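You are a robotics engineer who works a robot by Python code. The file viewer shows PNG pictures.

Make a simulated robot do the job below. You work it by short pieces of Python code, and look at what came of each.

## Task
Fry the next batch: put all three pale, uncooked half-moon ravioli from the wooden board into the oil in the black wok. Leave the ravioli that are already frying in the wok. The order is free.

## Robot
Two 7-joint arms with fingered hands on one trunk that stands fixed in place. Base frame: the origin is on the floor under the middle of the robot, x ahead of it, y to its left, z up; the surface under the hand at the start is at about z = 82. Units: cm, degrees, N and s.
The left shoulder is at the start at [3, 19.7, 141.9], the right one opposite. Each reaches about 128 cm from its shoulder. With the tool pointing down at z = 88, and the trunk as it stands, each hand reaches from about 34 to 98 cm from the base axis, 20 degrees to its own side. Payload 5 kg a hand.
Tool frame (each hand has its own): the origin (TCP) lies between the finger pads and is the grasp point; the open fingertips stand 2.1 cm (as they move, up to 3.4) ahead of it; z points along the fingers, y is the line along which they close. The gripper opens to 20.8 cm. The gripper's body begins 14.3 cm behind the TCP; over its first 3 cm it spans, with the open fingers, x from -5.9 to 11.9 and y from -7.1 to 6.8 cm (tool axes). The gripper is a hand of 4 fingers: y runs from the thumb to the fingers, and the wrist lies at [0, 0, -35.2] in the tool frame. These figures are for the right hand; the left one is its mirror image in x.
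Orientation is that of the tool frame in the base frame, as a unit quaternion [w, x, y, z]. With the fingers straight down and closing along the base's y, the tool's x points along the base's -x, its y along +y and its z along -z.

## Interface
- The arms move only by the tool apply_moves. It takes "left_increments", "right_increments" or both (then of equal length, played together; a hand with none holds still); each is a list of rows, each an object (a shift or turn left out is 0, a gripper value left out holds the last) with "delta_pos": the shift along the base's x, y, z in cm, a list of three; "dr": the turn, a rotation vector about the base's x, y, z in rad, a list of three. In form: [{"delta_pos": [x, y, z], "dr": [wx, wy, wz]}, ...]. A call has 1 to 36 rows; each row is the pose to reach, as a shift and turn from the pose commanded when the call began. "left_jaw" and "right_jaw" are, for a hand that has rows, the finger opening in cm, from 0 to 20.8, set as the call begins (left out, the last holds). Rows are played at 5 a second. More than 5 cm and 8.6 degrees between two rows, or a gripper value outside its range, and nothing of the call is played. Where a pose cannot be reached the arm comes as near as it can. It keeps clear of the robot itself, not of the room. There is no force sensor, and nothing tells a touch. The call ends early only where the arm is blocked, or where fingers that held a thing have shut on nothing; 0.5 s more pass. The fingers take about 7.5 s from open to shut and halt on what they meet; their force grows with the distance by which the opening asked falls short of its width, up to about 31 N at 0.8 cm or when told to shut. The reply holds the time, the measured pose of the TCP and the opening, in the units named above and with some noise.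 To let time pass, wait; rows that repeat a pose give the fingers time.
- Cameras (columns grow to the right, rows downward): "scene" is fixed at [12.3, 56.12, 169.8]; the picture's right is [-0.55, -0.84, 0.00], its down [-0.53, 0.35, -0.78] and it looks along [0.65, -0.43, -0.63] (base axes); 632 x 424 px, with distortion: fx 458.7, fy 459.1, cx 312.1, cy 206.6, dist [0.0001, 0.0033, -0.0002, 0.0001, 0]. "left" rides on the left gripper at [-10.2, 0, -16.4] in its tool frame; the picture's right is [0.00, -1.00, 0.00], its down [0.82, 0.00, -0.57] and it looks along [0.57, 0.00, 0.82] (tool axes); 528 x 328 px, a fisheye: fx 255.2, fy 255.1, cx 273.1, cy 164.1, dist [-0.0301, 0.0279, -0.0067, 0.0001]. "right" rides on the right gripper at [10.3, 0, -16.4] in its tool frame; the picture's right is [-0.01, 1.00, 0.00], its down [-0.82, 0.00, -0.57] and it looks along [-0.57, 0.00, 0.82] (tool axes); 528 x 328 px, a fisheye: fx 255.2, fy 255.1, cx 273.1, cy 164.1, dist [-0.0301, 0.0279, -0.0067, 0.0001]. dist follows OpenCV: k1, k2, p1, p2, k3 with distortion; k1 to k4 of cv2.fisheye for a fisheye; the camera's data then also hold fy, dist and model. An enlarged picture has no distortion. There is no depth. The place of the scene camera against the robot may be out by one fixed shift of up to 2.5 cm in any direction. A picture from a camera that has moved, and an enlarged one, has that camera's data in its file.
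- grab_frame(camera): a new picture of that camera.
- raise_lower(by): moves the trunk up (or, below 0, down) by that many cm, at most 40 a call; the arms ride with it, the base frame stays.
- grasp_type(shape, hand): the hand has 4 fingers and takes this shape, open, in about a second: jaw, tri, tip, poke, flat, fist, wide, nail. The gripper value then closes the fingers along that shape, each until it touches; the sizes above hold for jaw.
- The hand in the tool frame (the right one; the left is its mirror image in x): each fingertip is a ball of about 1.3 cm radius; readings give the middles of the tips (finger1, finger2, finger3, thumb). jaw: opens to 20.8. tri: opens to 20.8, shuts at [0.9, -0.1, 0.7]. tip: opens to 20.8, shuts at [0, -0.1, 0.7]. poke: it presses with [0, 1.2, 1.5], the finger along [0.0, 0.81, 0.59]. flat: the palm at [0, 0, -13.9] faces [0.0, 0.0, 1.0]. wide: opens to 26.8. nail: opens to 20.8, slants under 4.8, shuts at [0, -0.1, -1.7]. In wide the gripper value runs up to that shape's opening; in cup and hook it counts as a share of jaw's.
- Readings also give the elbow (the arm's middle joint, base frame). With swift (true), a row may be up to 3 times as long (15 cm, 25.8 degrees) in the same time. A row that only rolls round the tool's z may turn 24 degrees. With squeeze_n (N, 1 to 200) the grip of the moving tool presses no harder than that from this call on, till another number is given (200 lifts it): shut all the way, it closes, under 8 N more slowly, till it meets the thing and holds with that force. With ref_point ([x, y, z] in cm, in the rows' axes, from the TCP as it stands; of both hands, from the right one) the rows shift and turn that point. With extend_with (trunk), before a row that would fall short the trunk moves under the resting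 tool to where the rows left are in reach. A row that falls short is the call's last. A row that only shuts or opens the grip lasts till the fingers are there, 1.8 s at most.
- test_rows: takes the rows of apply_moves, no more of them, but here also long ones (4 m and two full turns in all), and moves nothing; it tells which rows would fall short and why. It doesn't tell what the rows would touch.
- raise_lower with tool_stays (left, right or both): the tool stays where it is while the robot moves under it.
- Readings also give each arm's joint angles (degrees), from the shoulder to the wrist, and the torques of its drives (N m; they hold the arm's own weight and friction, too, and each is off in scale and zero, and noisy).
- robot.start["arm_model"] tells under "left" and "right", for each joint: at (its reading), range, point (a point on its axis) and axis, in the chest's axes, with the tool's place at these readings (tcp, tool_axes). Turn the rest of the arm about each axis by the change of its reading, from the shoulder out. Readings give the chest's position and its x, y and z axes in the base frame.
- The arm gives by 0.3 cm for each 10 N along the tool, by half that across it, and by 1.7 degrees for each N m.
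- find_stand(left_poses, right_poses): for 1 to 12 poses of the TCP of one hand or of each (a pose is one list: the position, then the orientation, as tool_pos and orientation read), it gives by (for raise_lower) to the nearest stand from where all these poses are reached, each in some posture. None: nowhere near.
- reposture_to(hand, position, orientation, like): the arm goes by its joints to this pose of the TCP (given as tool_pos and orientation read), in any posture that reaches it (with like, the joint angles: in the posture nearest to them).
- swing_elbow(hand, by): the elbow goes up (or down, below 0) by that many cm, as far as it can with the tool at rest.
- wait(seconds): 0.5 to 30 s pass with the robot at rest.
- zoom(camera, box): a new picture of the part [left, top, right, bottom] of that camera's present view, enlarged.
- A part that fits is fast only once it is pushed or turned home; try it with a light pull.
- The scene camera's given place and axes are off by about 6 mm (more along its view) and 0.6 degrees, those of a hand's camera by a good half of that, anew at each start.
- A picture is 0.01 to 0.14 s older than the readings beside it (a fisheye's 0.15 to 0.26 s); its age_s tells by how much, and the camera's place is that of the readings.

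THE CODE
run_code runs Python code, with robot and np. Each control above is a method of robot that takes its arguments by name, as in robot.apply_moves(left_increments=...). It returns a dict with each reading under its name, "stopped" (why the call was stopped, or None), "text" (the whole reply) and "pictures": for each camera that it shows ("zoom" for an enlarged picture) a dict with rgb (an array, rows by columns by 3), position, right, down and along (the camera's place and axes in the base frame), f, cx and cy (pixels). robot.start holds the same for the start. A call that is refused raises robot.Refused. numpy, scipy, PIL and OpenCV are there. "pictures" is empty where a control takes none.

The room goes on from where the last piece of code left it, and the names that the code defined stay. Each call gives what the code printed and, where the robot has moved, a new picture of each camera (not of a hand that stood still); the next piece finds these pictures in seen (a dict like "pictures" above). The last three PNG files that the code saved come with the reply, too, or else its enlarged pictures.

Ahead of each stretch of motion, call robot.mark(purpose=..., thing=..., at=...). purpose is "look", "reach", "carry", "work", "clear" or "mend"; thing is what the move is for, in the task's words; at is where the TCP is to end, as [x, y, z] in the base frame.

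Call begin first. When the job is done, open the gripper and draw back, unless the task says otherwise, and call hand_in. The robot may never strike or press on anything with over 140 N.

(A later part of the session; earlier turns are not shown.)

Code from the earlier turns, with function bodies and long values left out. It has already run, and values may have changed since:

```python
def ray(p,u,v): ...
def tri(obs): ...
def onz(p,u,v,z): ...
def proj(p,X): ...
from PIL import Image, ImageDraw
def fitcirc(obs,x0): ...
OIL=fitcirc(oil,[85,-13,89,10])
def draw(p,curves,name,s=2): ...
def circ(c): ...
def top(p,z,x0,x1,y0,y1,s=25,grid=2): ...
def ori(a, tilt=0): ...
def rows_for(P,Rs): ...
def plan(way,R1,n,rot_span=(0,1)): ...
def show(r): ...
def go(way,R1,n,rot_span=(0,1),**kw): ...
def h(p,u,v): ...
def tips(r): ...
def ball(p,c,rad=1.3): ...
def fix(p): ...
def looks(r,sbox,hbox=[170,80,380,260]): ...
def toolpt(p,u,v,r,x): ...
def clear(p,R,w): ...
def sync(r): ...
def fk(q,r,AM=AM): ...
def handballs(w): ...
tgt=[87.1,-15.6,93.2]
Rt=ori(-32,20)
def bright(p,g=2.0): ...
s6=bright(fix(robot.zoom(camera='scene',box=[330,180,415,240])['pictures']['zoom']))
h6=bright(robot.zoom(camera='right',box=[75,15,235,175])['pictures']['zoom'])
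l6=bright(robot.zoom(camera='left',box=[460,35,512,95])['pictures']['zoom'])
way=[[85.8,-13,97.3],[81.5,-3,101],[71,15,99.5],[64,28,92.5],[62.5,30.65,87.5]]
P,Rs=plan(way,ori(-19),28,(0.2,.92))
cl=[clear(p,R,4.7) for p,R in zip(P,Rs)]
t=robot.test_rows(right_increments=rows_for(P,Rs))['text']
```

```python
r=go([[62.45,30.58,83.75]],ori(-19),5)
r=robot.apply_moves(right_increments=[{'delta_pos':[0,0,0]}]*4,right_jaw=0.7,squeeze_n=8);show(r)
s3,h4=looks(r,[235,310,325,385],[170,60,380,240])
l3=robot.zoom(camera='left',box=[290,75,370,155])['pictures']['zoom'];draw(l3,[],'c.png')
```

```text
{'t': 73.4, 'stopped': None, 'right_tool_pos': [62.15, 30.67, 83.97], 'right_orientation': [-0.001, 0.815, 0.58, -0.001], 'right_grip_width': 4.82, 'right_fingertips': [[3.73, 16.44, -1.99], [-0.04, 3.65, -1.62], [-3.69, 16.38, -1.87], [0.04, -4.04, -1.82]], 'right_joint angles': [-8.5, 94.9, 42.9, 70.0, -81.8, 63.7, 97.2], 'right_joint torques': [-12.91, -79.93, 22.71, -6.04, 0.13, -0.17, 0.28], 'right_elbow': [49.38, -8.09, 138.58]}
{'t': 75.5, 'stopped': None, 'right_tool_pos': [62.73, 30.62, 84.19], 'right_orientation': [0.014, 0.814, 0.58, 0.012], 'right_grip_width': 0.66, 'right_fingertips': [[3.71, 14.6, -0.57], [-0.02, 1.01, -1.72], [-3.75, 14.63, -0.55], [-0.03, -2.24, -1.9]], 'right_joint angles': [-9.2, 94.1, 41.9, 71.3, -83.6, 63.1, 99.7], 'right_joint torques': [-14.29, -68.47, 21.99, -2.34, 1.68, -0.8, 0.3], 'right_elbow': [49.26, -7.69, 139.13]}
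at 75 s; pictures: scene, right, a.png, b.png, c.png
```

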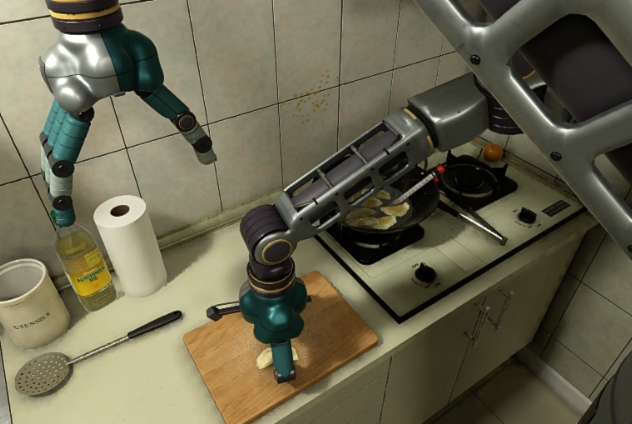

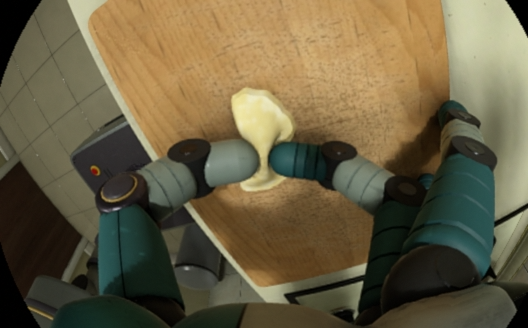

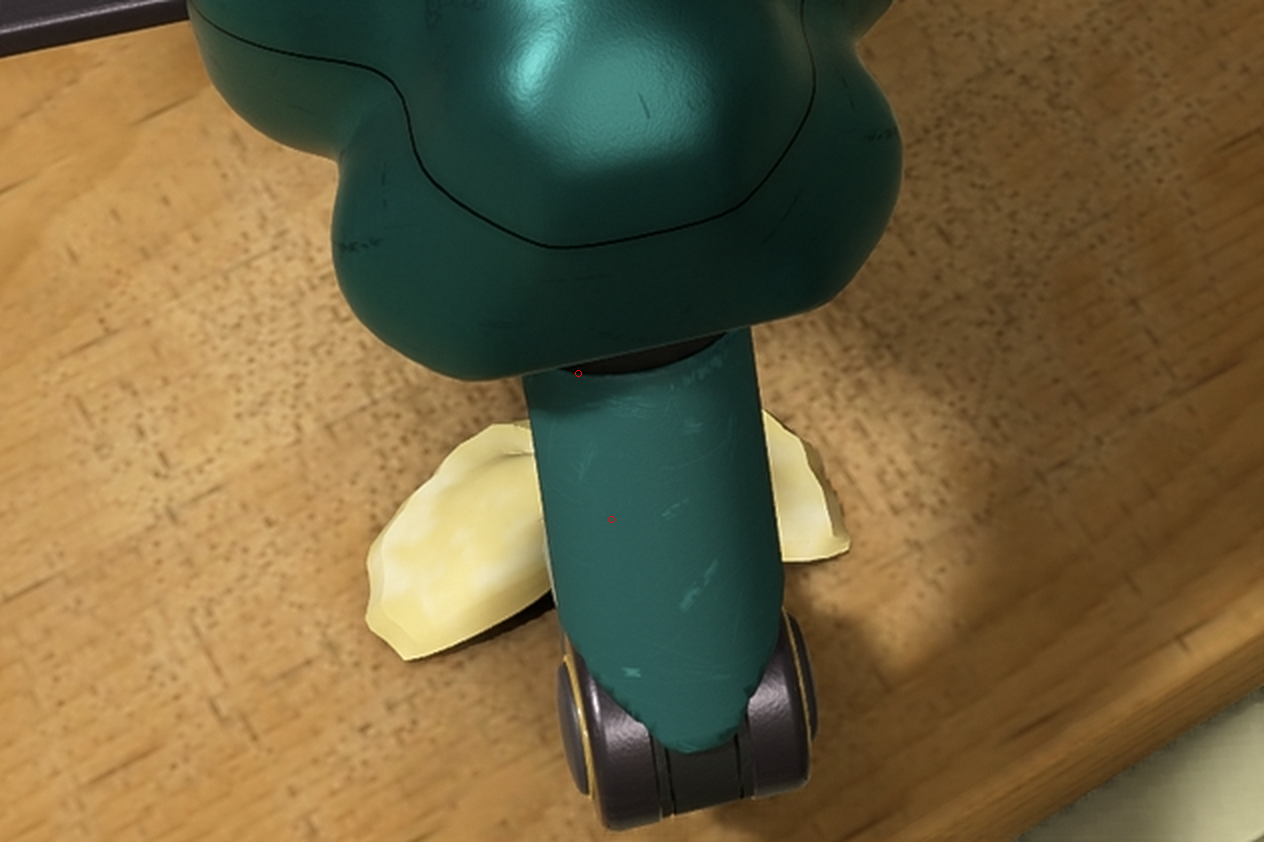

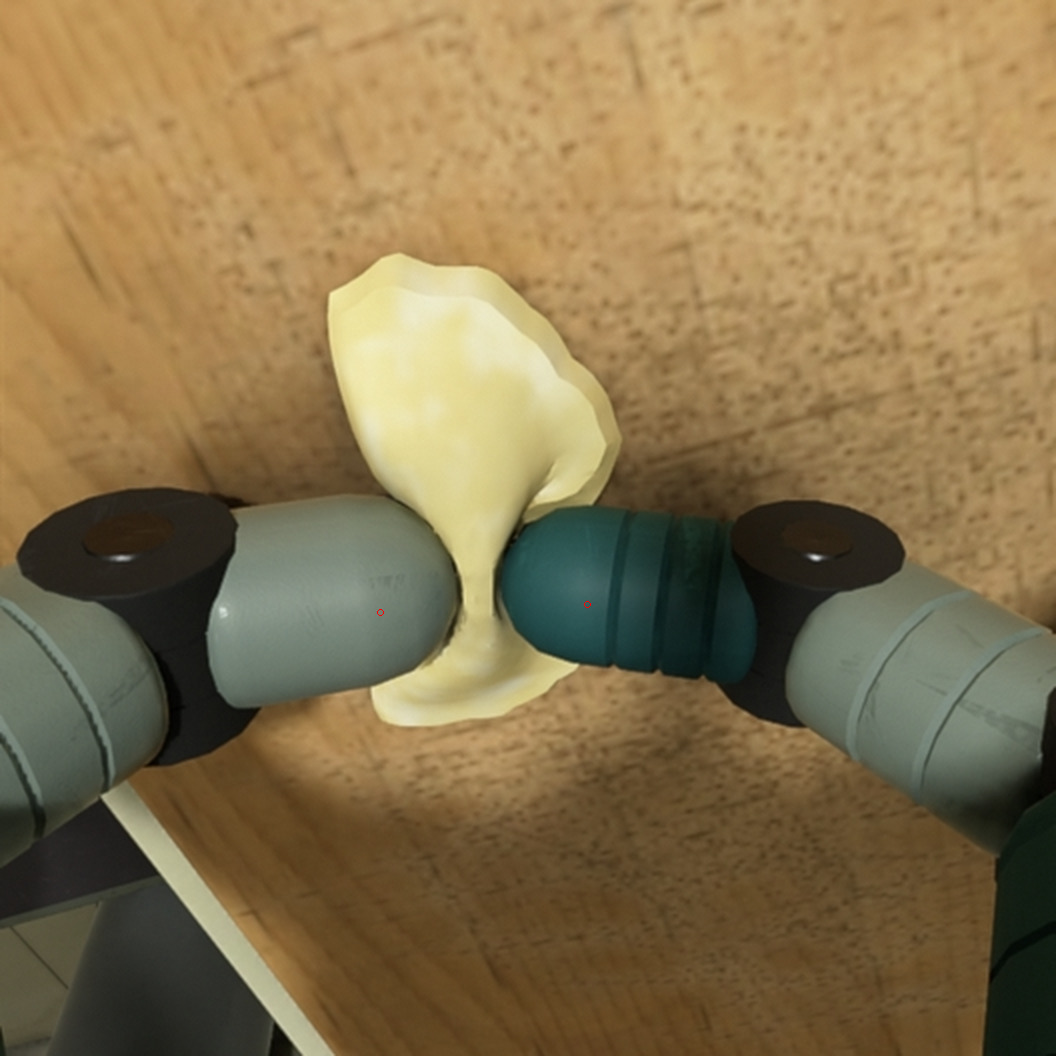

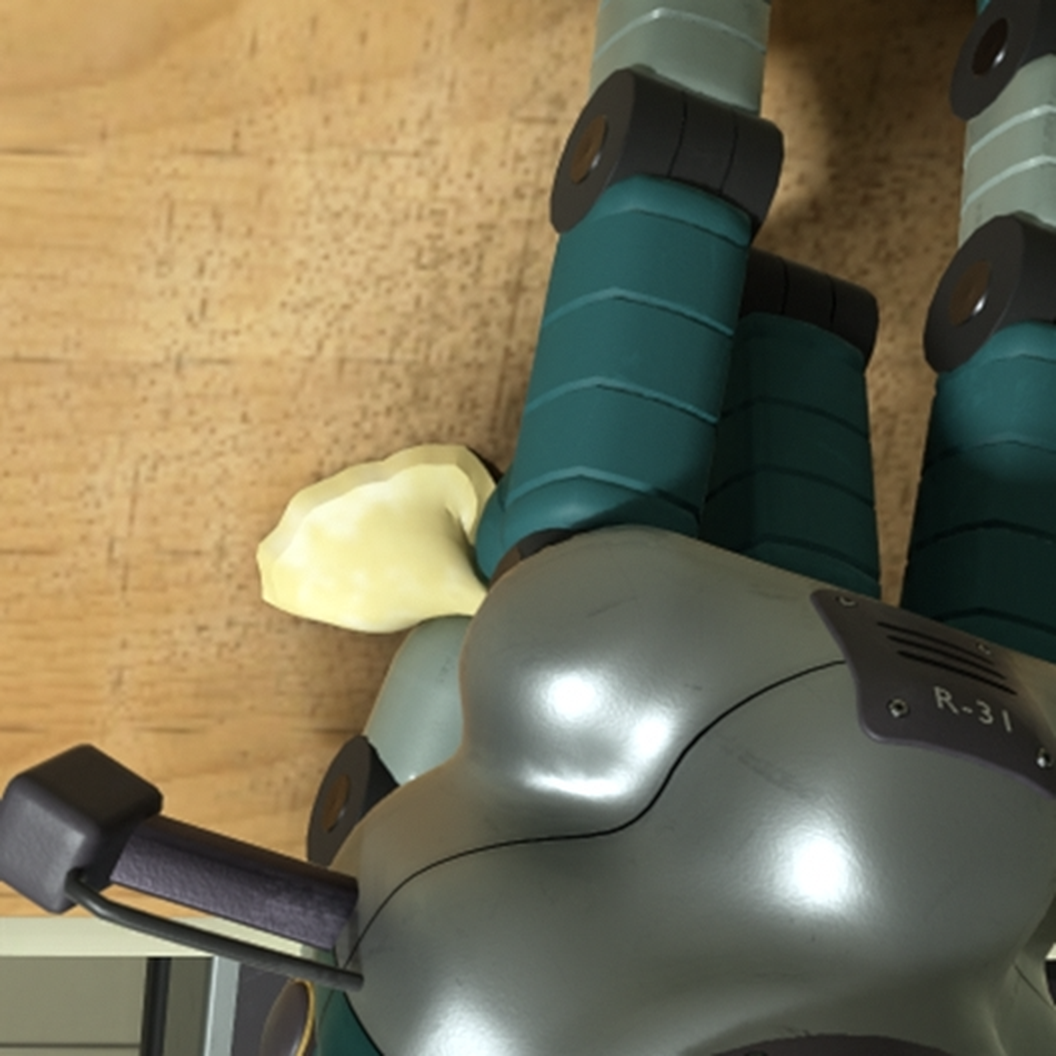

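```python
robot.mark(purpose='carry',thing='third uncooked raviolo into the oil in the wok',at=[84,-13,92.8])
r=go([[62.6,30.4,88]],ori(-19,2),6)
s3,h4=looks(r,[235,305,325,380],[170,60,380,240])
l6=bright(robot.zoom(camera='left',box=[460,35,512,95])['pictures']['zoom'])
Image.fromarray(top(l6,89.75,72,98,-26,0,32)).save('c.png')
```

```text
{'t': 77.2, 'stopped': None, 'right_tool_pos': [62.67, 30.56, 88.01], 'right_orientation': [0.013, 0.814, 0.58, 0.009], 'right_grip_width': 0.46, 'right_fingertips': [[3.77, 15.87, -1.56], [-0.04, 1.36, -1.54], [-3.73, 16.07, -1.59], [-0.02, -2.24, -1.8]], 'right_joint angles': [-9.5, 90.7, 42.6, 73.8, -81.2, 64.6, 99.9], 'right_joint torques': [-14.89, -82.36, 24.62, -7.13, 0.17, -0.28, 0.29], 'right_elbow': [49.71, -8.23, 142.27]}
at 77 s; pictures: scene, right, a.png, b.png, c.png
```

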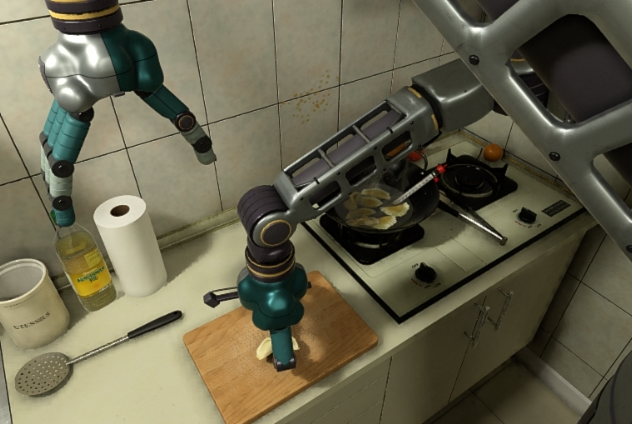

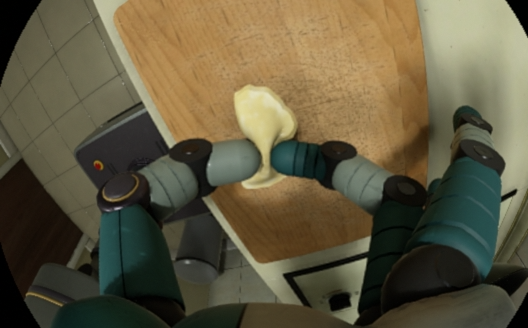

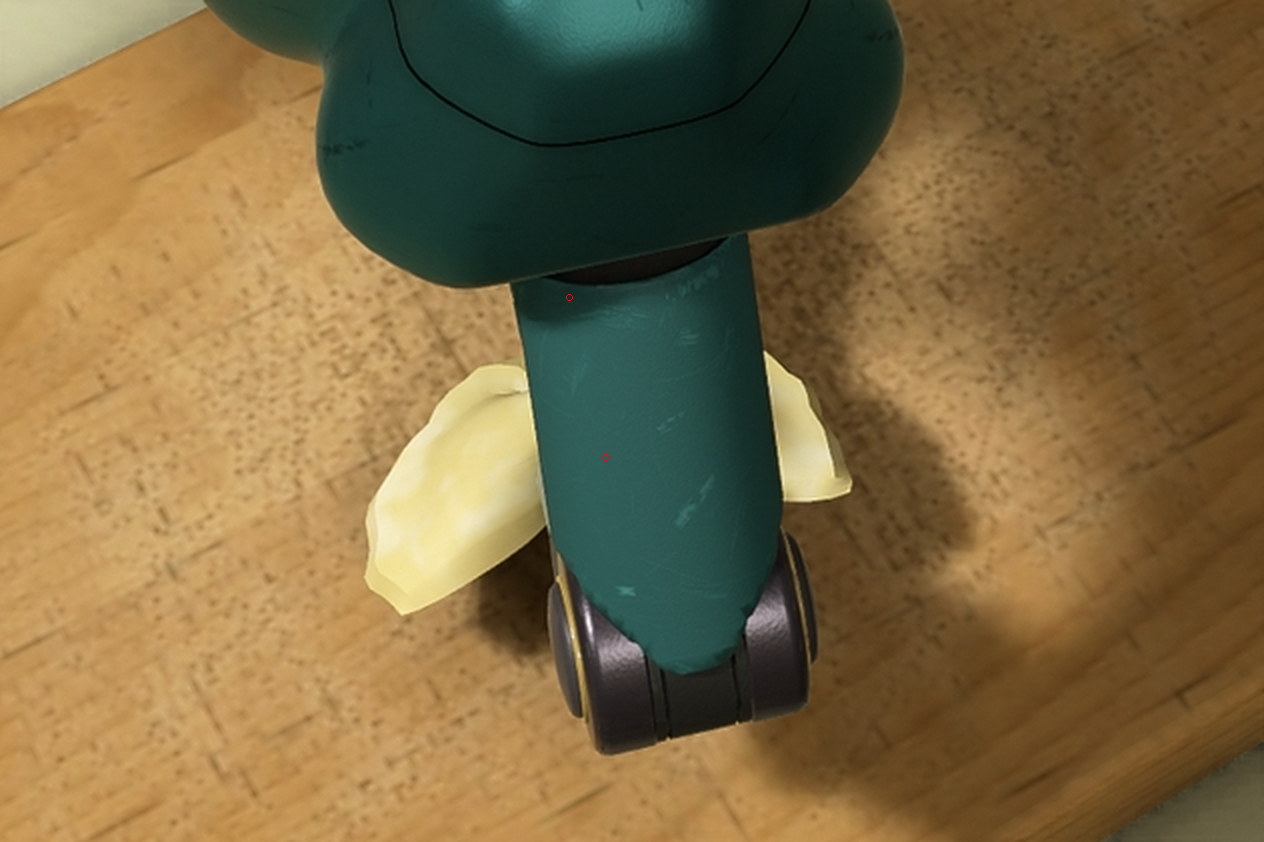

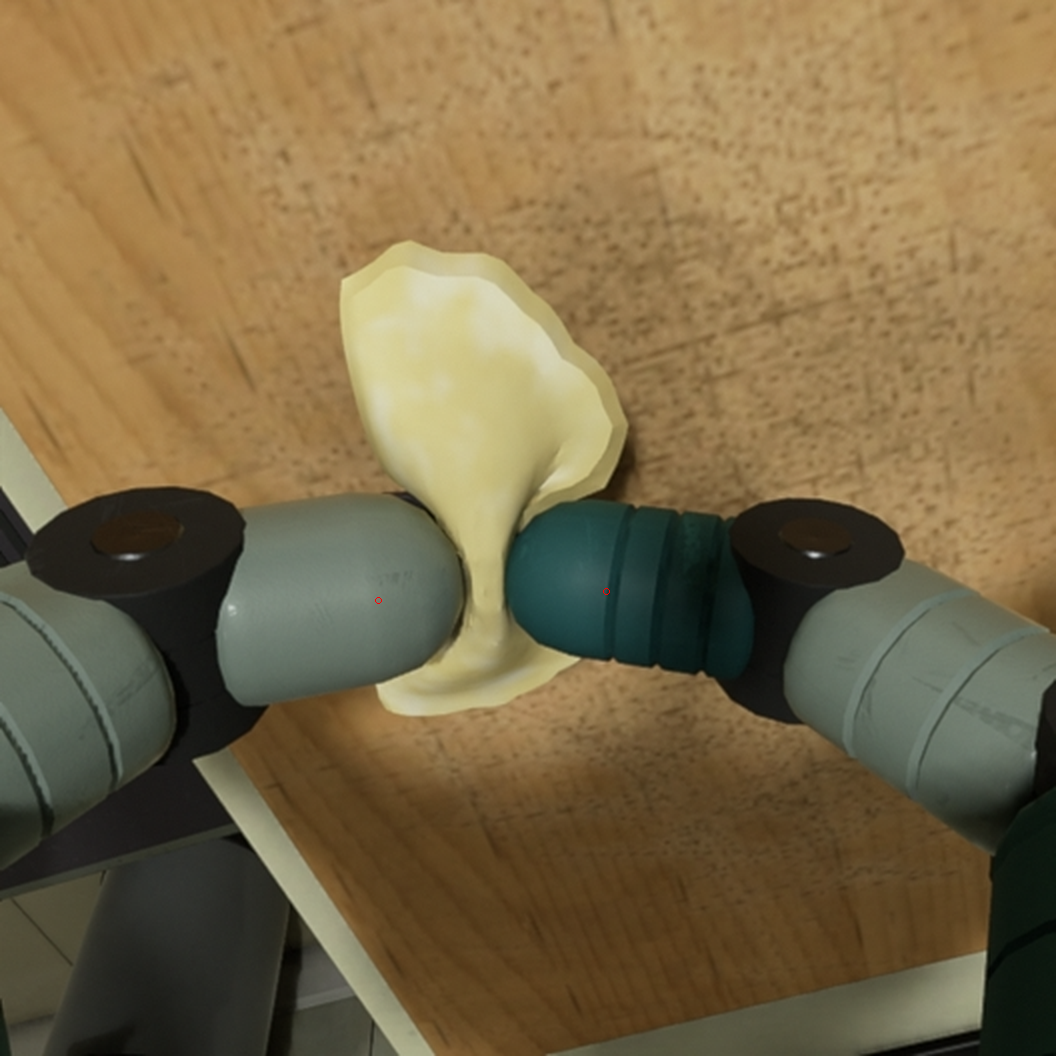

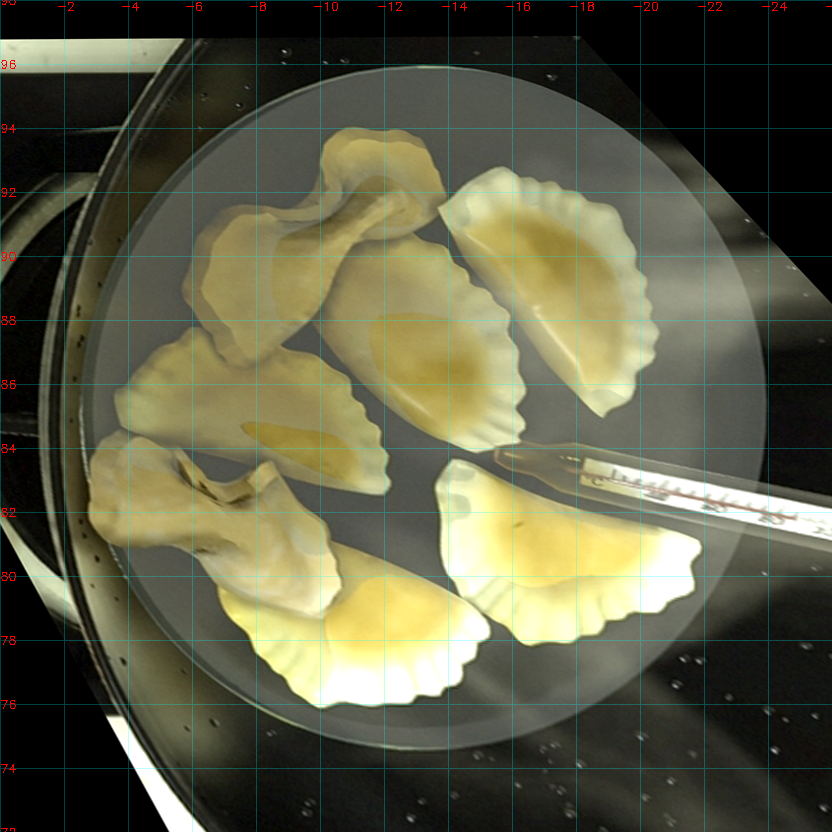

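```python
tgt=[85.7,-13.6,93.1];Rt=ori(-15,16)
way=[[65.5,25,94.5],[72,11,100.3],[78,0,100.5],[83.8,-10.5,97],tgt]
P,Rs=plan(way,Rt,28,(0.05,.85))
cl=[clear(p,R,1) for p,R in zip(P,Rs)];print([float(c['wok']) for c in cl],max(c['xmax'] for c in cl),clear(tgt,Rt,3.6))
t=robot.test_rows(right_increments=rows_for(P,Rs))['text'];print(t)
if min(c['wok'] for c in cl)>1.0 and t.startswith('every'):
    robot.mark(purpose='carry',thing='third uncooked raviolo into the oil in the wok',at=tgt)
    r=go(way,Rt,28,(0.05,.85))
    s3,h4=looks(r,[310,130,450,250],[115,60,385,280])
```

```text
[17.68, 17.26, 16.59, 15.67, 14.55, 13.29, 11.91, 10.43, 8.92, 7.45, 6.12, 5.55, 5.78, 6.61, 5.98, 5.04, 4.3, 3.41, 3.27, 3.82, 4.01, 4.38, 4.62, 3.5, 2.48, 1.72, 1.26, 1.08] 103.3 {'wok': np.float64(1.08), 'low': np.float64(91.17), 'xmax': np.float64(103.3)}
every row is in reach
right fingertips at the last pose, as now bent (base frame): [[100.9, -13.8, 99.0], [86.4, -13.7, 94.9], [99.1, -20.9, 99.1], [83.1, -12.8, 94.3]]
{'t': 83.7, 'stopped': None, 'right_tool_pos': [85.61, -13.52, 93.04], 'right_orientation': [0.111, 0.787, 0.602, 0.083], 'right_grip_width': 0.46, 'right_fingertips': [[3.68, 15.94, -1.66], [0.07, 1.24, -1.6], [-3.73, 16.07, -1.59], [-0.02, -2.24, -1.8]], 'right_joint angles': [21.7, 71.1, 38.8, 83.2, -91.7, 54.1, 74.2], 'right_joint torques': [-16.85, -83.56, 24.52, -9.11, -0.5, -0.56, 0.43], 'right_elbow': [47.13, -37.99, 148.41]}
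at 84 s; pictures: scene, right, a.png, b.png
```

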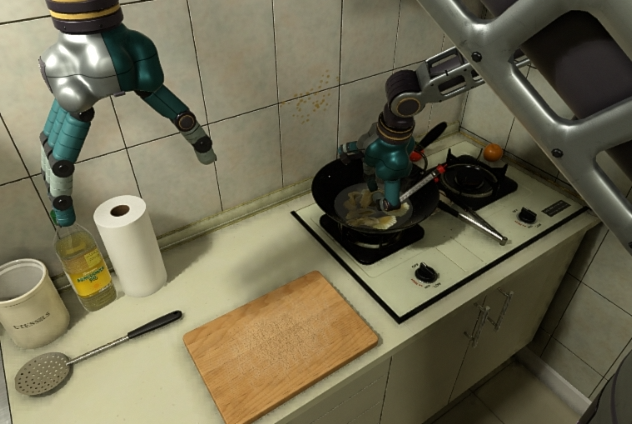

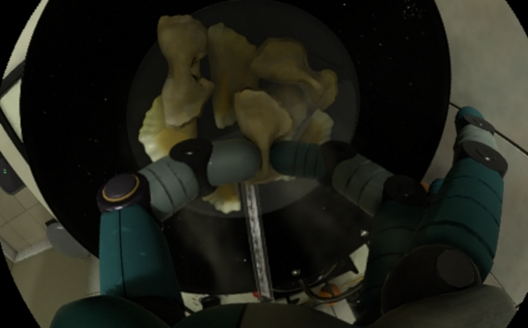

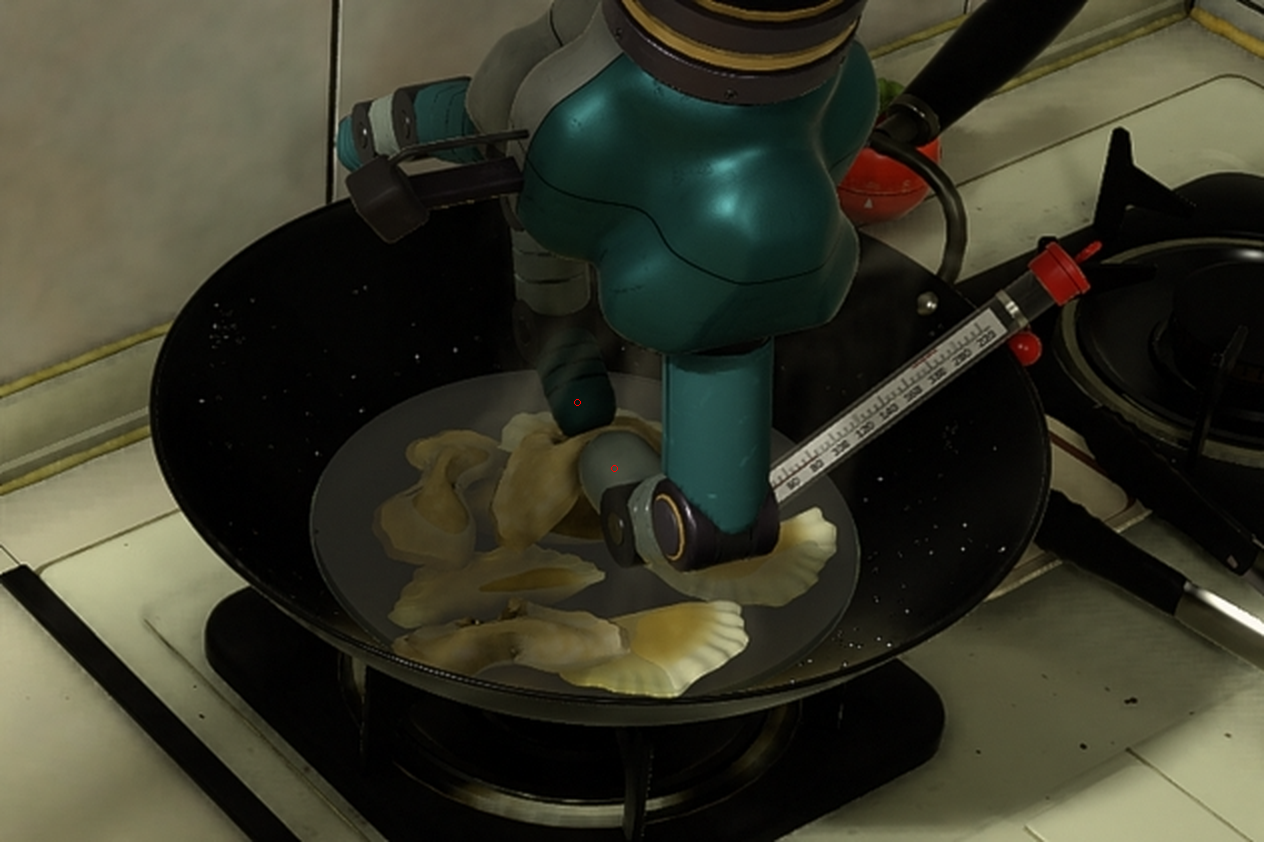

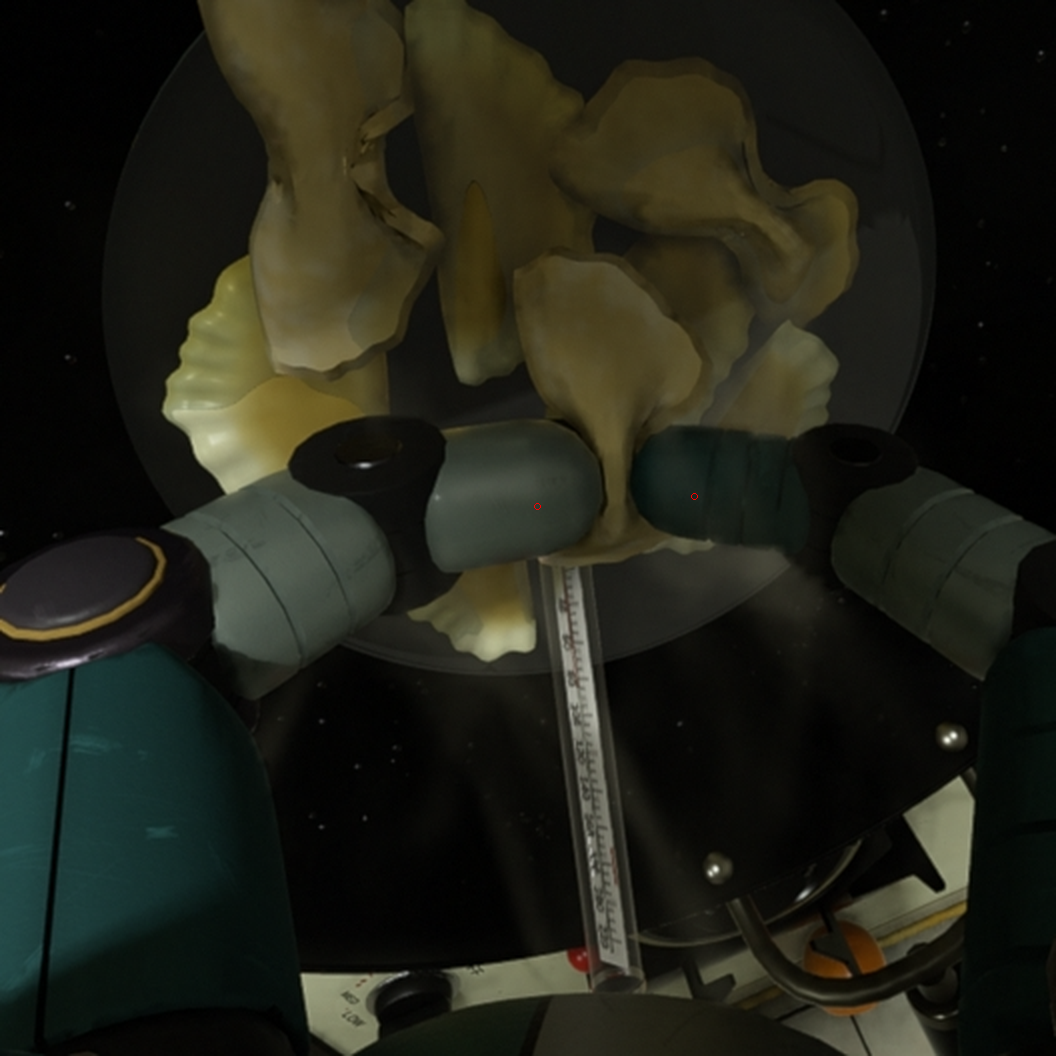

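```python
robot.mark(purpose='clear',thing='third raviolo, let go into the oil',at=tgt)
r=robot.apply_moves(right_increments=[{'delta_pos':[0,0,0]}],right_jaw=3.8);show(r)
s6=bright(fix(robot.zoom(camera='scene',box=[330,180,415,240])['pictures']['zoom']))
h6=bright(robot.zoom(camera='right',box=[120,0,365,230])['pictures']['zoom'])
l6=bright(robot.zoom(camera='left',box=[460,35,512,95])['pictures']['zoom'])
draw(s6,[],'a.png');draw(h6,[],'b.png');draw(l6,[],'c.png')
```

```text
{'t': 85.2, 'stopped': None, 'right_tool_pos': [85.59, -13.5, 93.05], 'right_orientation': [0.111, 0.787, 0.602, 0.083], 'right_grip_width': 3.73, 'right_fingertips': [[3.68, 15.42, -1.15], [-0.07, 3.07, -1.64], [-3.73, 16.37, -1.87], [-0.02, -3.5, -1.86]], 'right_joint angles': [21.7, 71.1, 38.8, 83.2, -91.7, 54.2, 74.2], 'right_joint torques': [-15.57, -82.12, 25.14, -10.62, -0.59, -0.6, 0.33], 'right_elbow': [47.13, -37.99, 148.41]}
at 85 s; pictures: scene, right, a.png, b.png, c.png
```

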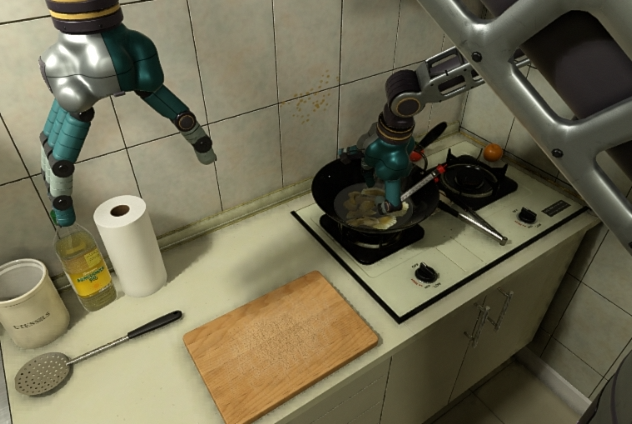

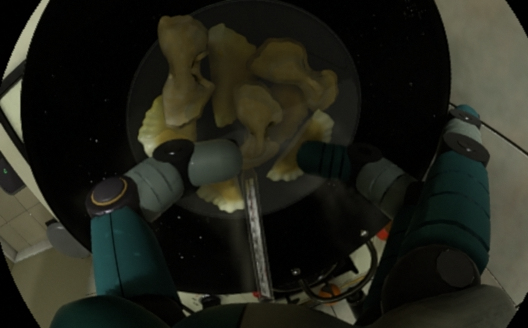

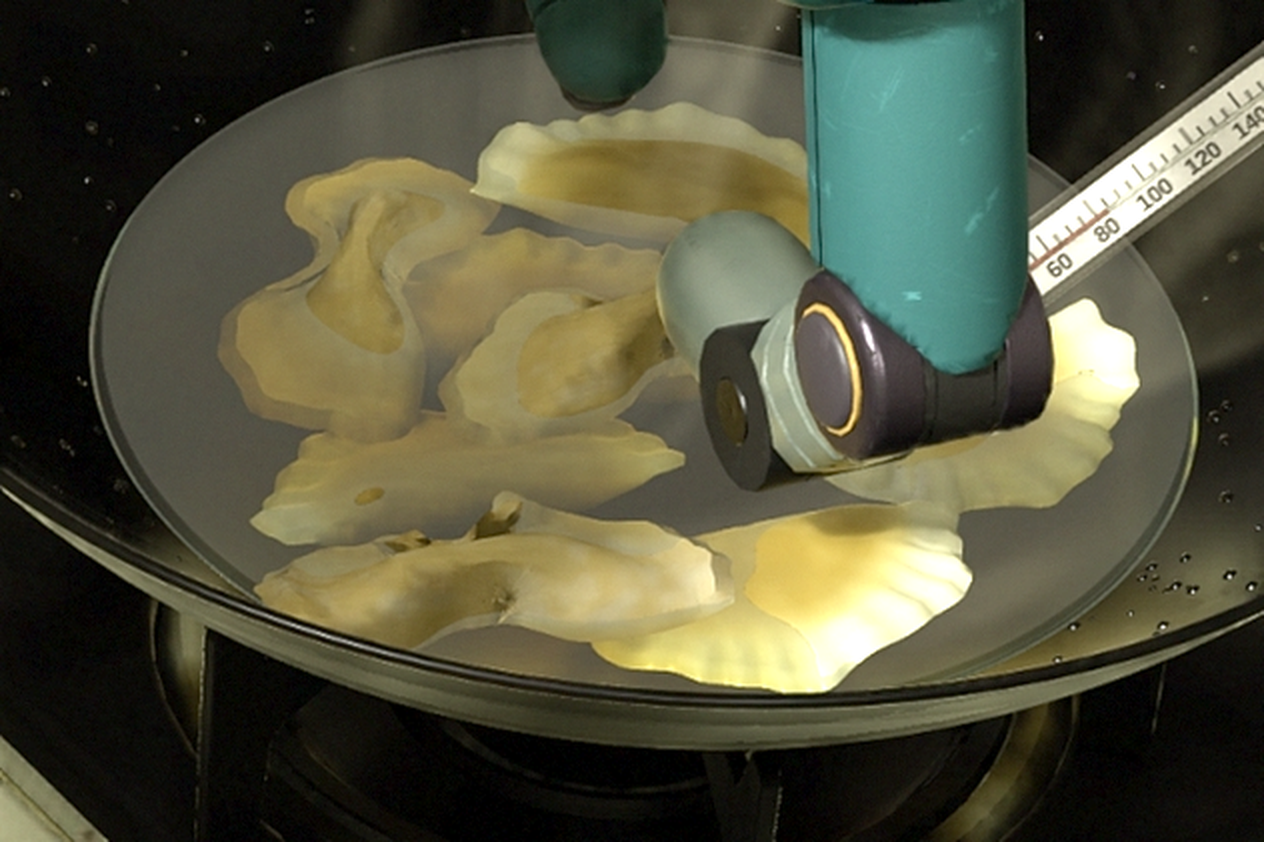

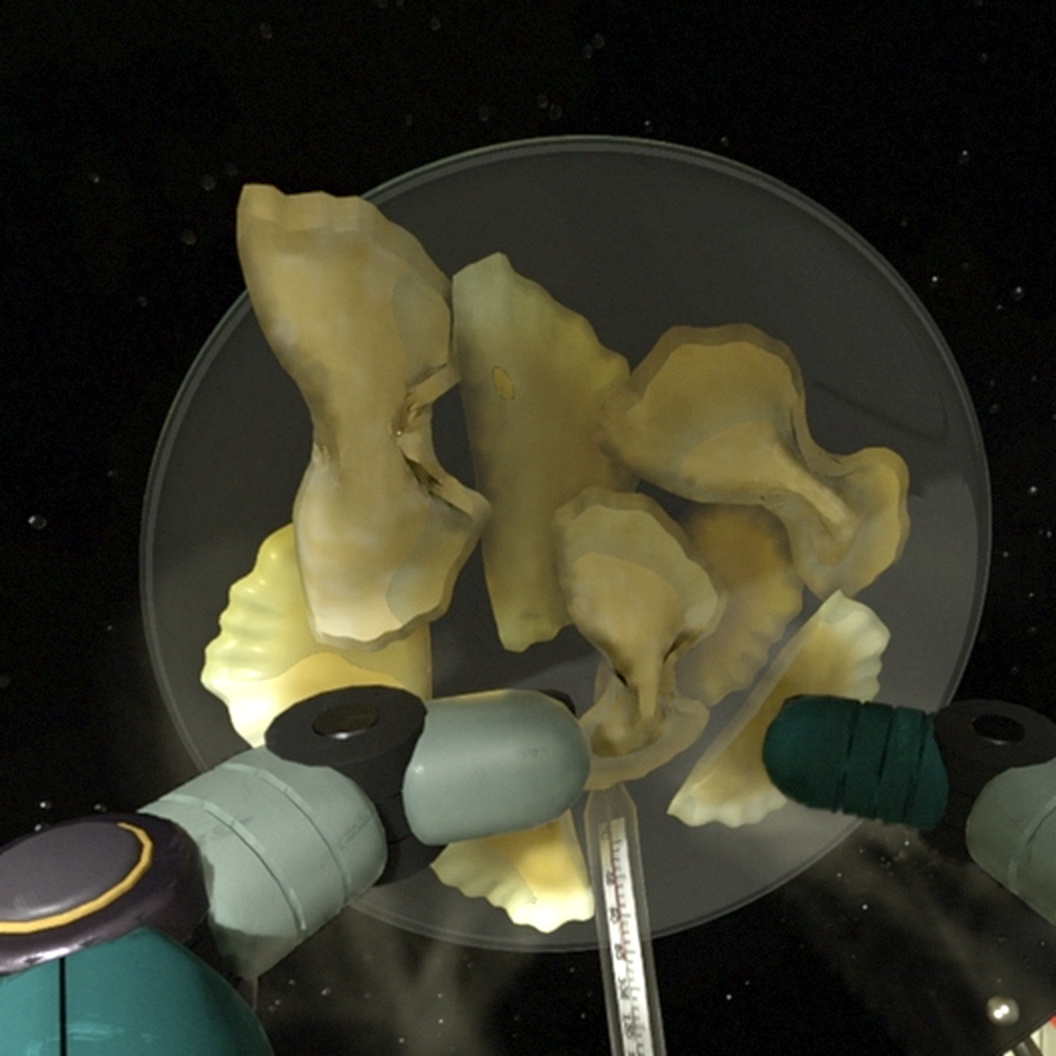

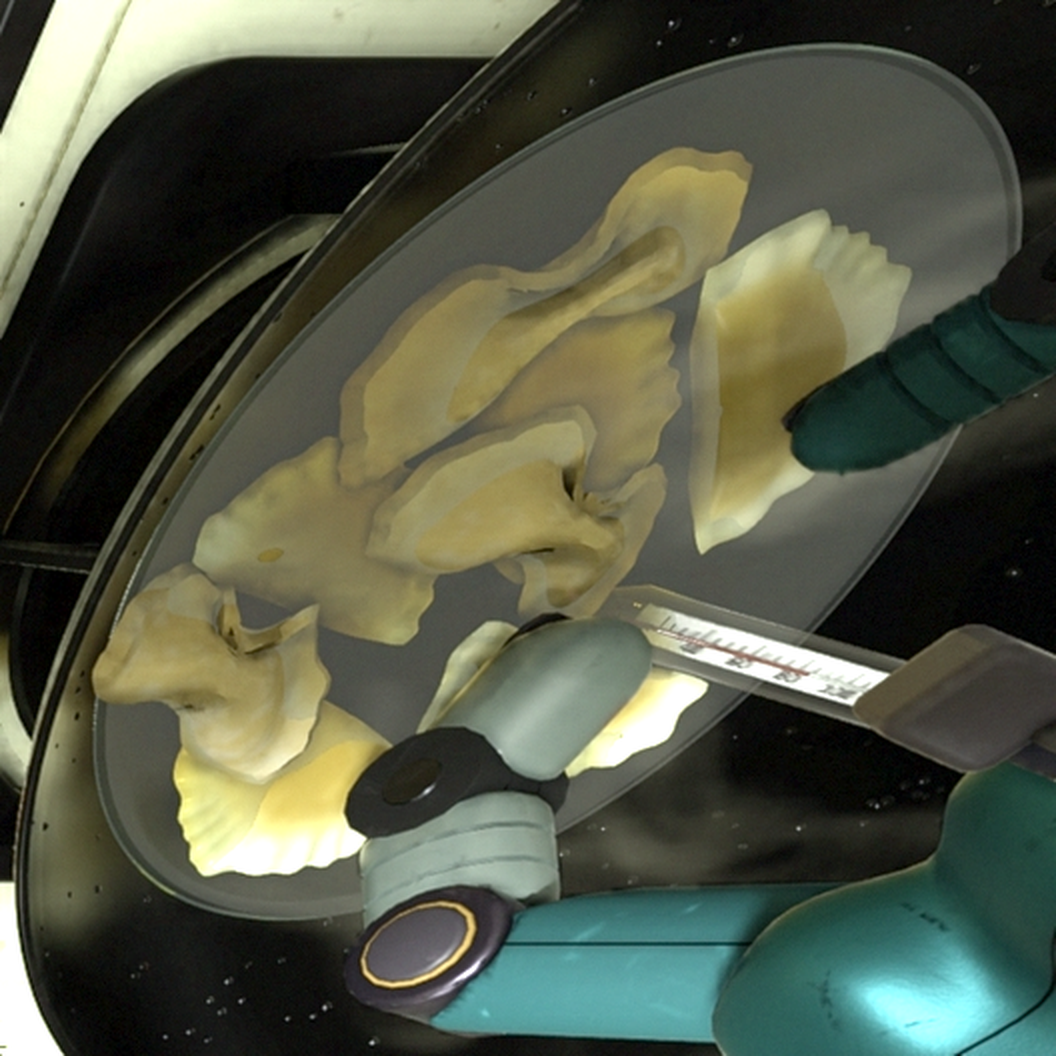

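```python
robot.mark(purpose='clear',thing='hand away from the wok',at=[60,12,106])
P,Rs=plan([[84.8,-12,98],[82.5,-7,102]],ori(-15,14),8)
print([float(clear(p,R,4.7)['wok']) for p,R in zip(P,Rs)])
r=go([[84.8,-12,98],[82.5,-7,102]],ori(-15,14),8,right_jaw=4.7)
if not r['stopped']:
    r=go([[72,3,104.5],[60,12,106]],ori(-15,6),17,right_jaw=14,squeeze_n=200)
s7=robot.zoom(camera='scene',box=[295,125,525,280])['pictures']['zoom']
l7=bright(robot.zoom(camera='left',box=[460,35,512,95])['pictures']['zoom'])
s8=robot.zoom(camera='scene',box=[0,0,632,424])['pictures']['zoom']
draw(s7,[],'a.png');draw(l7,[],'b.png');draw(s8,[],'c.png')
```

```text
[1.49, 2.69, 4.41, 5.02, 5.64, 5.9, 5.83, 5.76]
{'t': 87.7, 'stopped': None, 'right_tool_pos': [82.5, -6.83, 102.2], 'right_orientation': [0.097, 0.788, 0.603, 0.074], 'right_grip_width': 4.72, 'right_fingertips': [[3.71, 16.44, -1.97], [0.01, 3.58, -1.65], [-3.66, 16.35, -1.97], [-0.03, -3.88, -1.97]], 'right_joint angles': [17.6, 65.7, 43.3, 87.9, -85.6, 60.9, 76.8], 'right_joint torques': [-15.39, -79.98, 25.37, -12.17, -0.46, -0.6, 0.31], 'right_elbow': [46.8, -35.52, 154.11]}
{'t': 91.5, 'stopped': None, 'right_tool_pos': [59.86, 12.12, 105.88], 'right_orientation': [0.042, 0.793, 0.607, 0.032], 'right_grip_width': 13.67, 'right_fingertips': [[3.71, 16.44, -1.97], [-0.05, 8.24, 0.88], [-3.66, 16.35, -1.97], [0.0, -8.51, 0.6]], 'right_joint angles': [5.4, 63.8, 47.6, 106.6, -79.1, 66.0, 102.0], 'right_joint torques': [-12.49, -68.82, 26.3, -10.22, 0.03, -0.16, 0.45], 'right_elbow': [47.24, -26.71, 158.83]}
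at 92 s; pictures: scene, right, a.png, b.png, c.png
```

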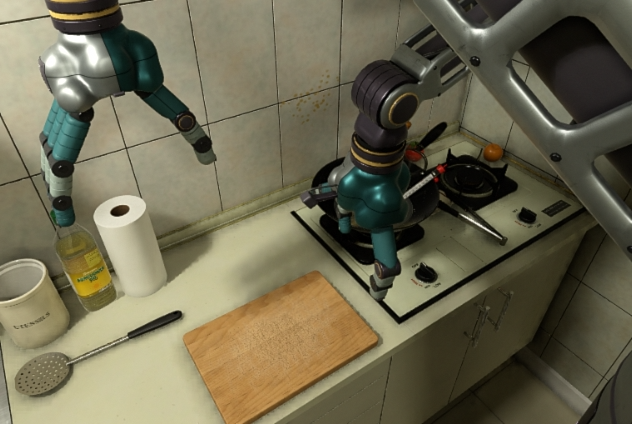

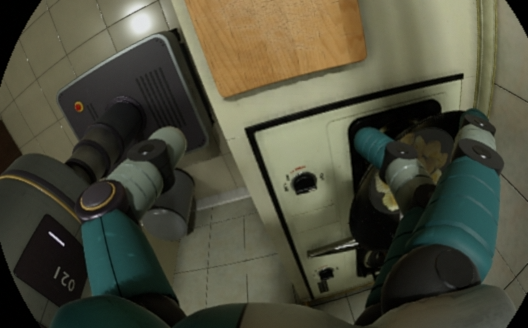

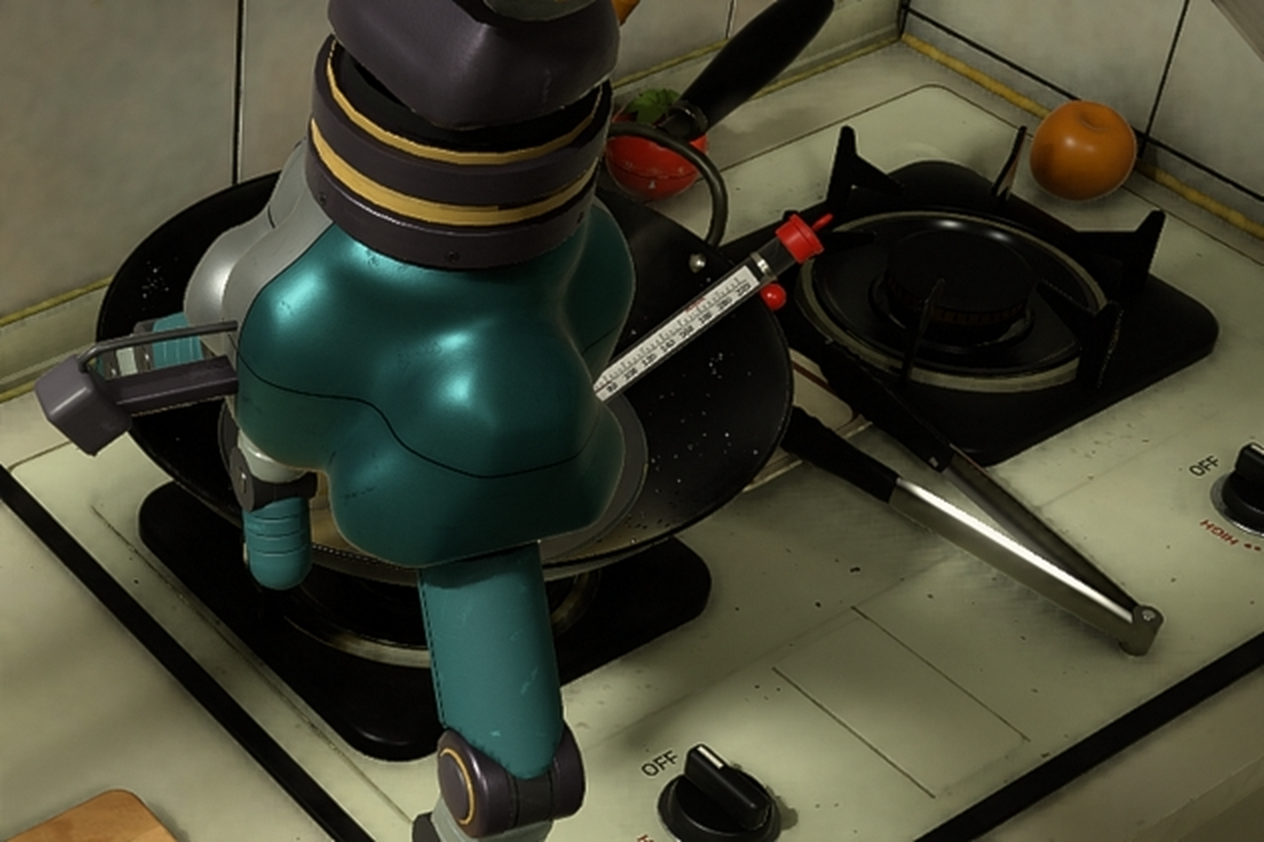

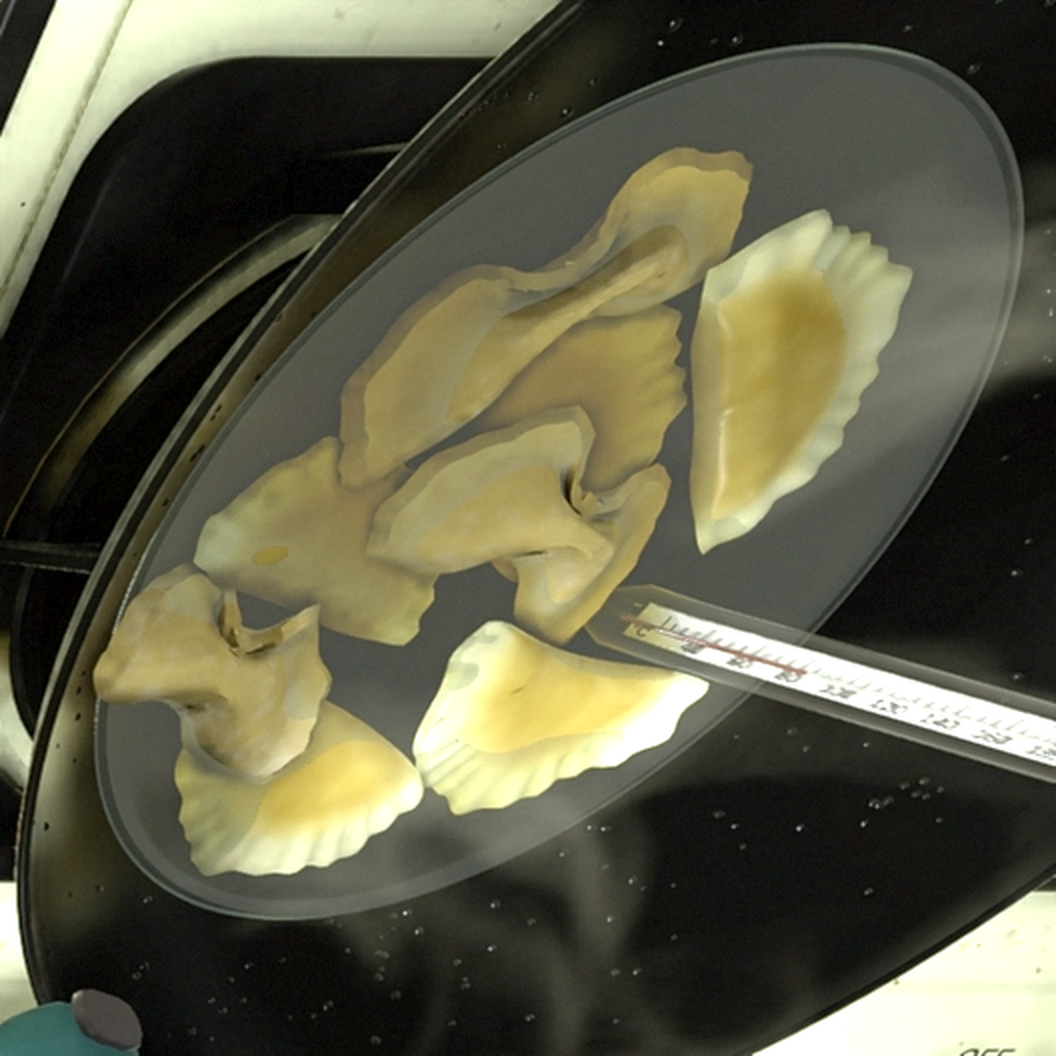

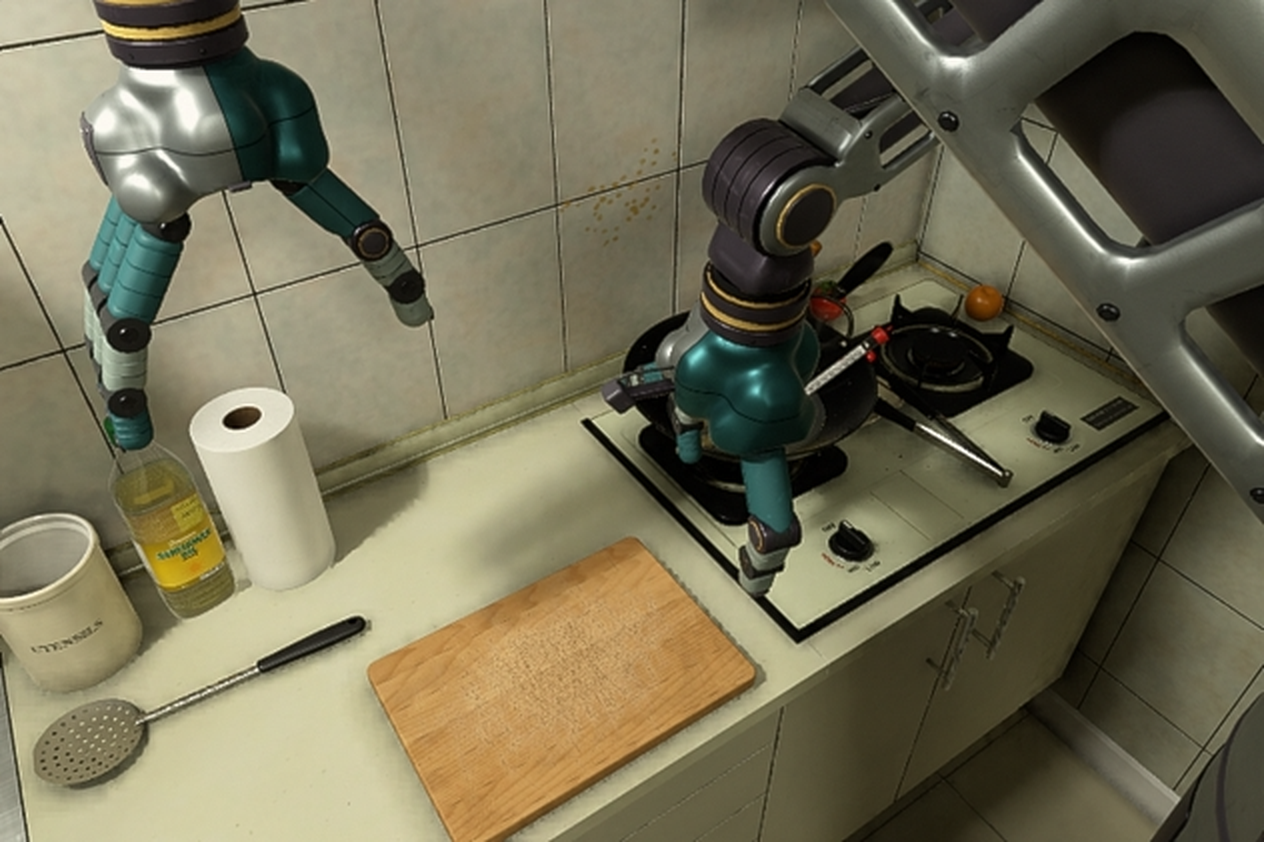

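Request:
hand_in()

```text
Handed in.
```

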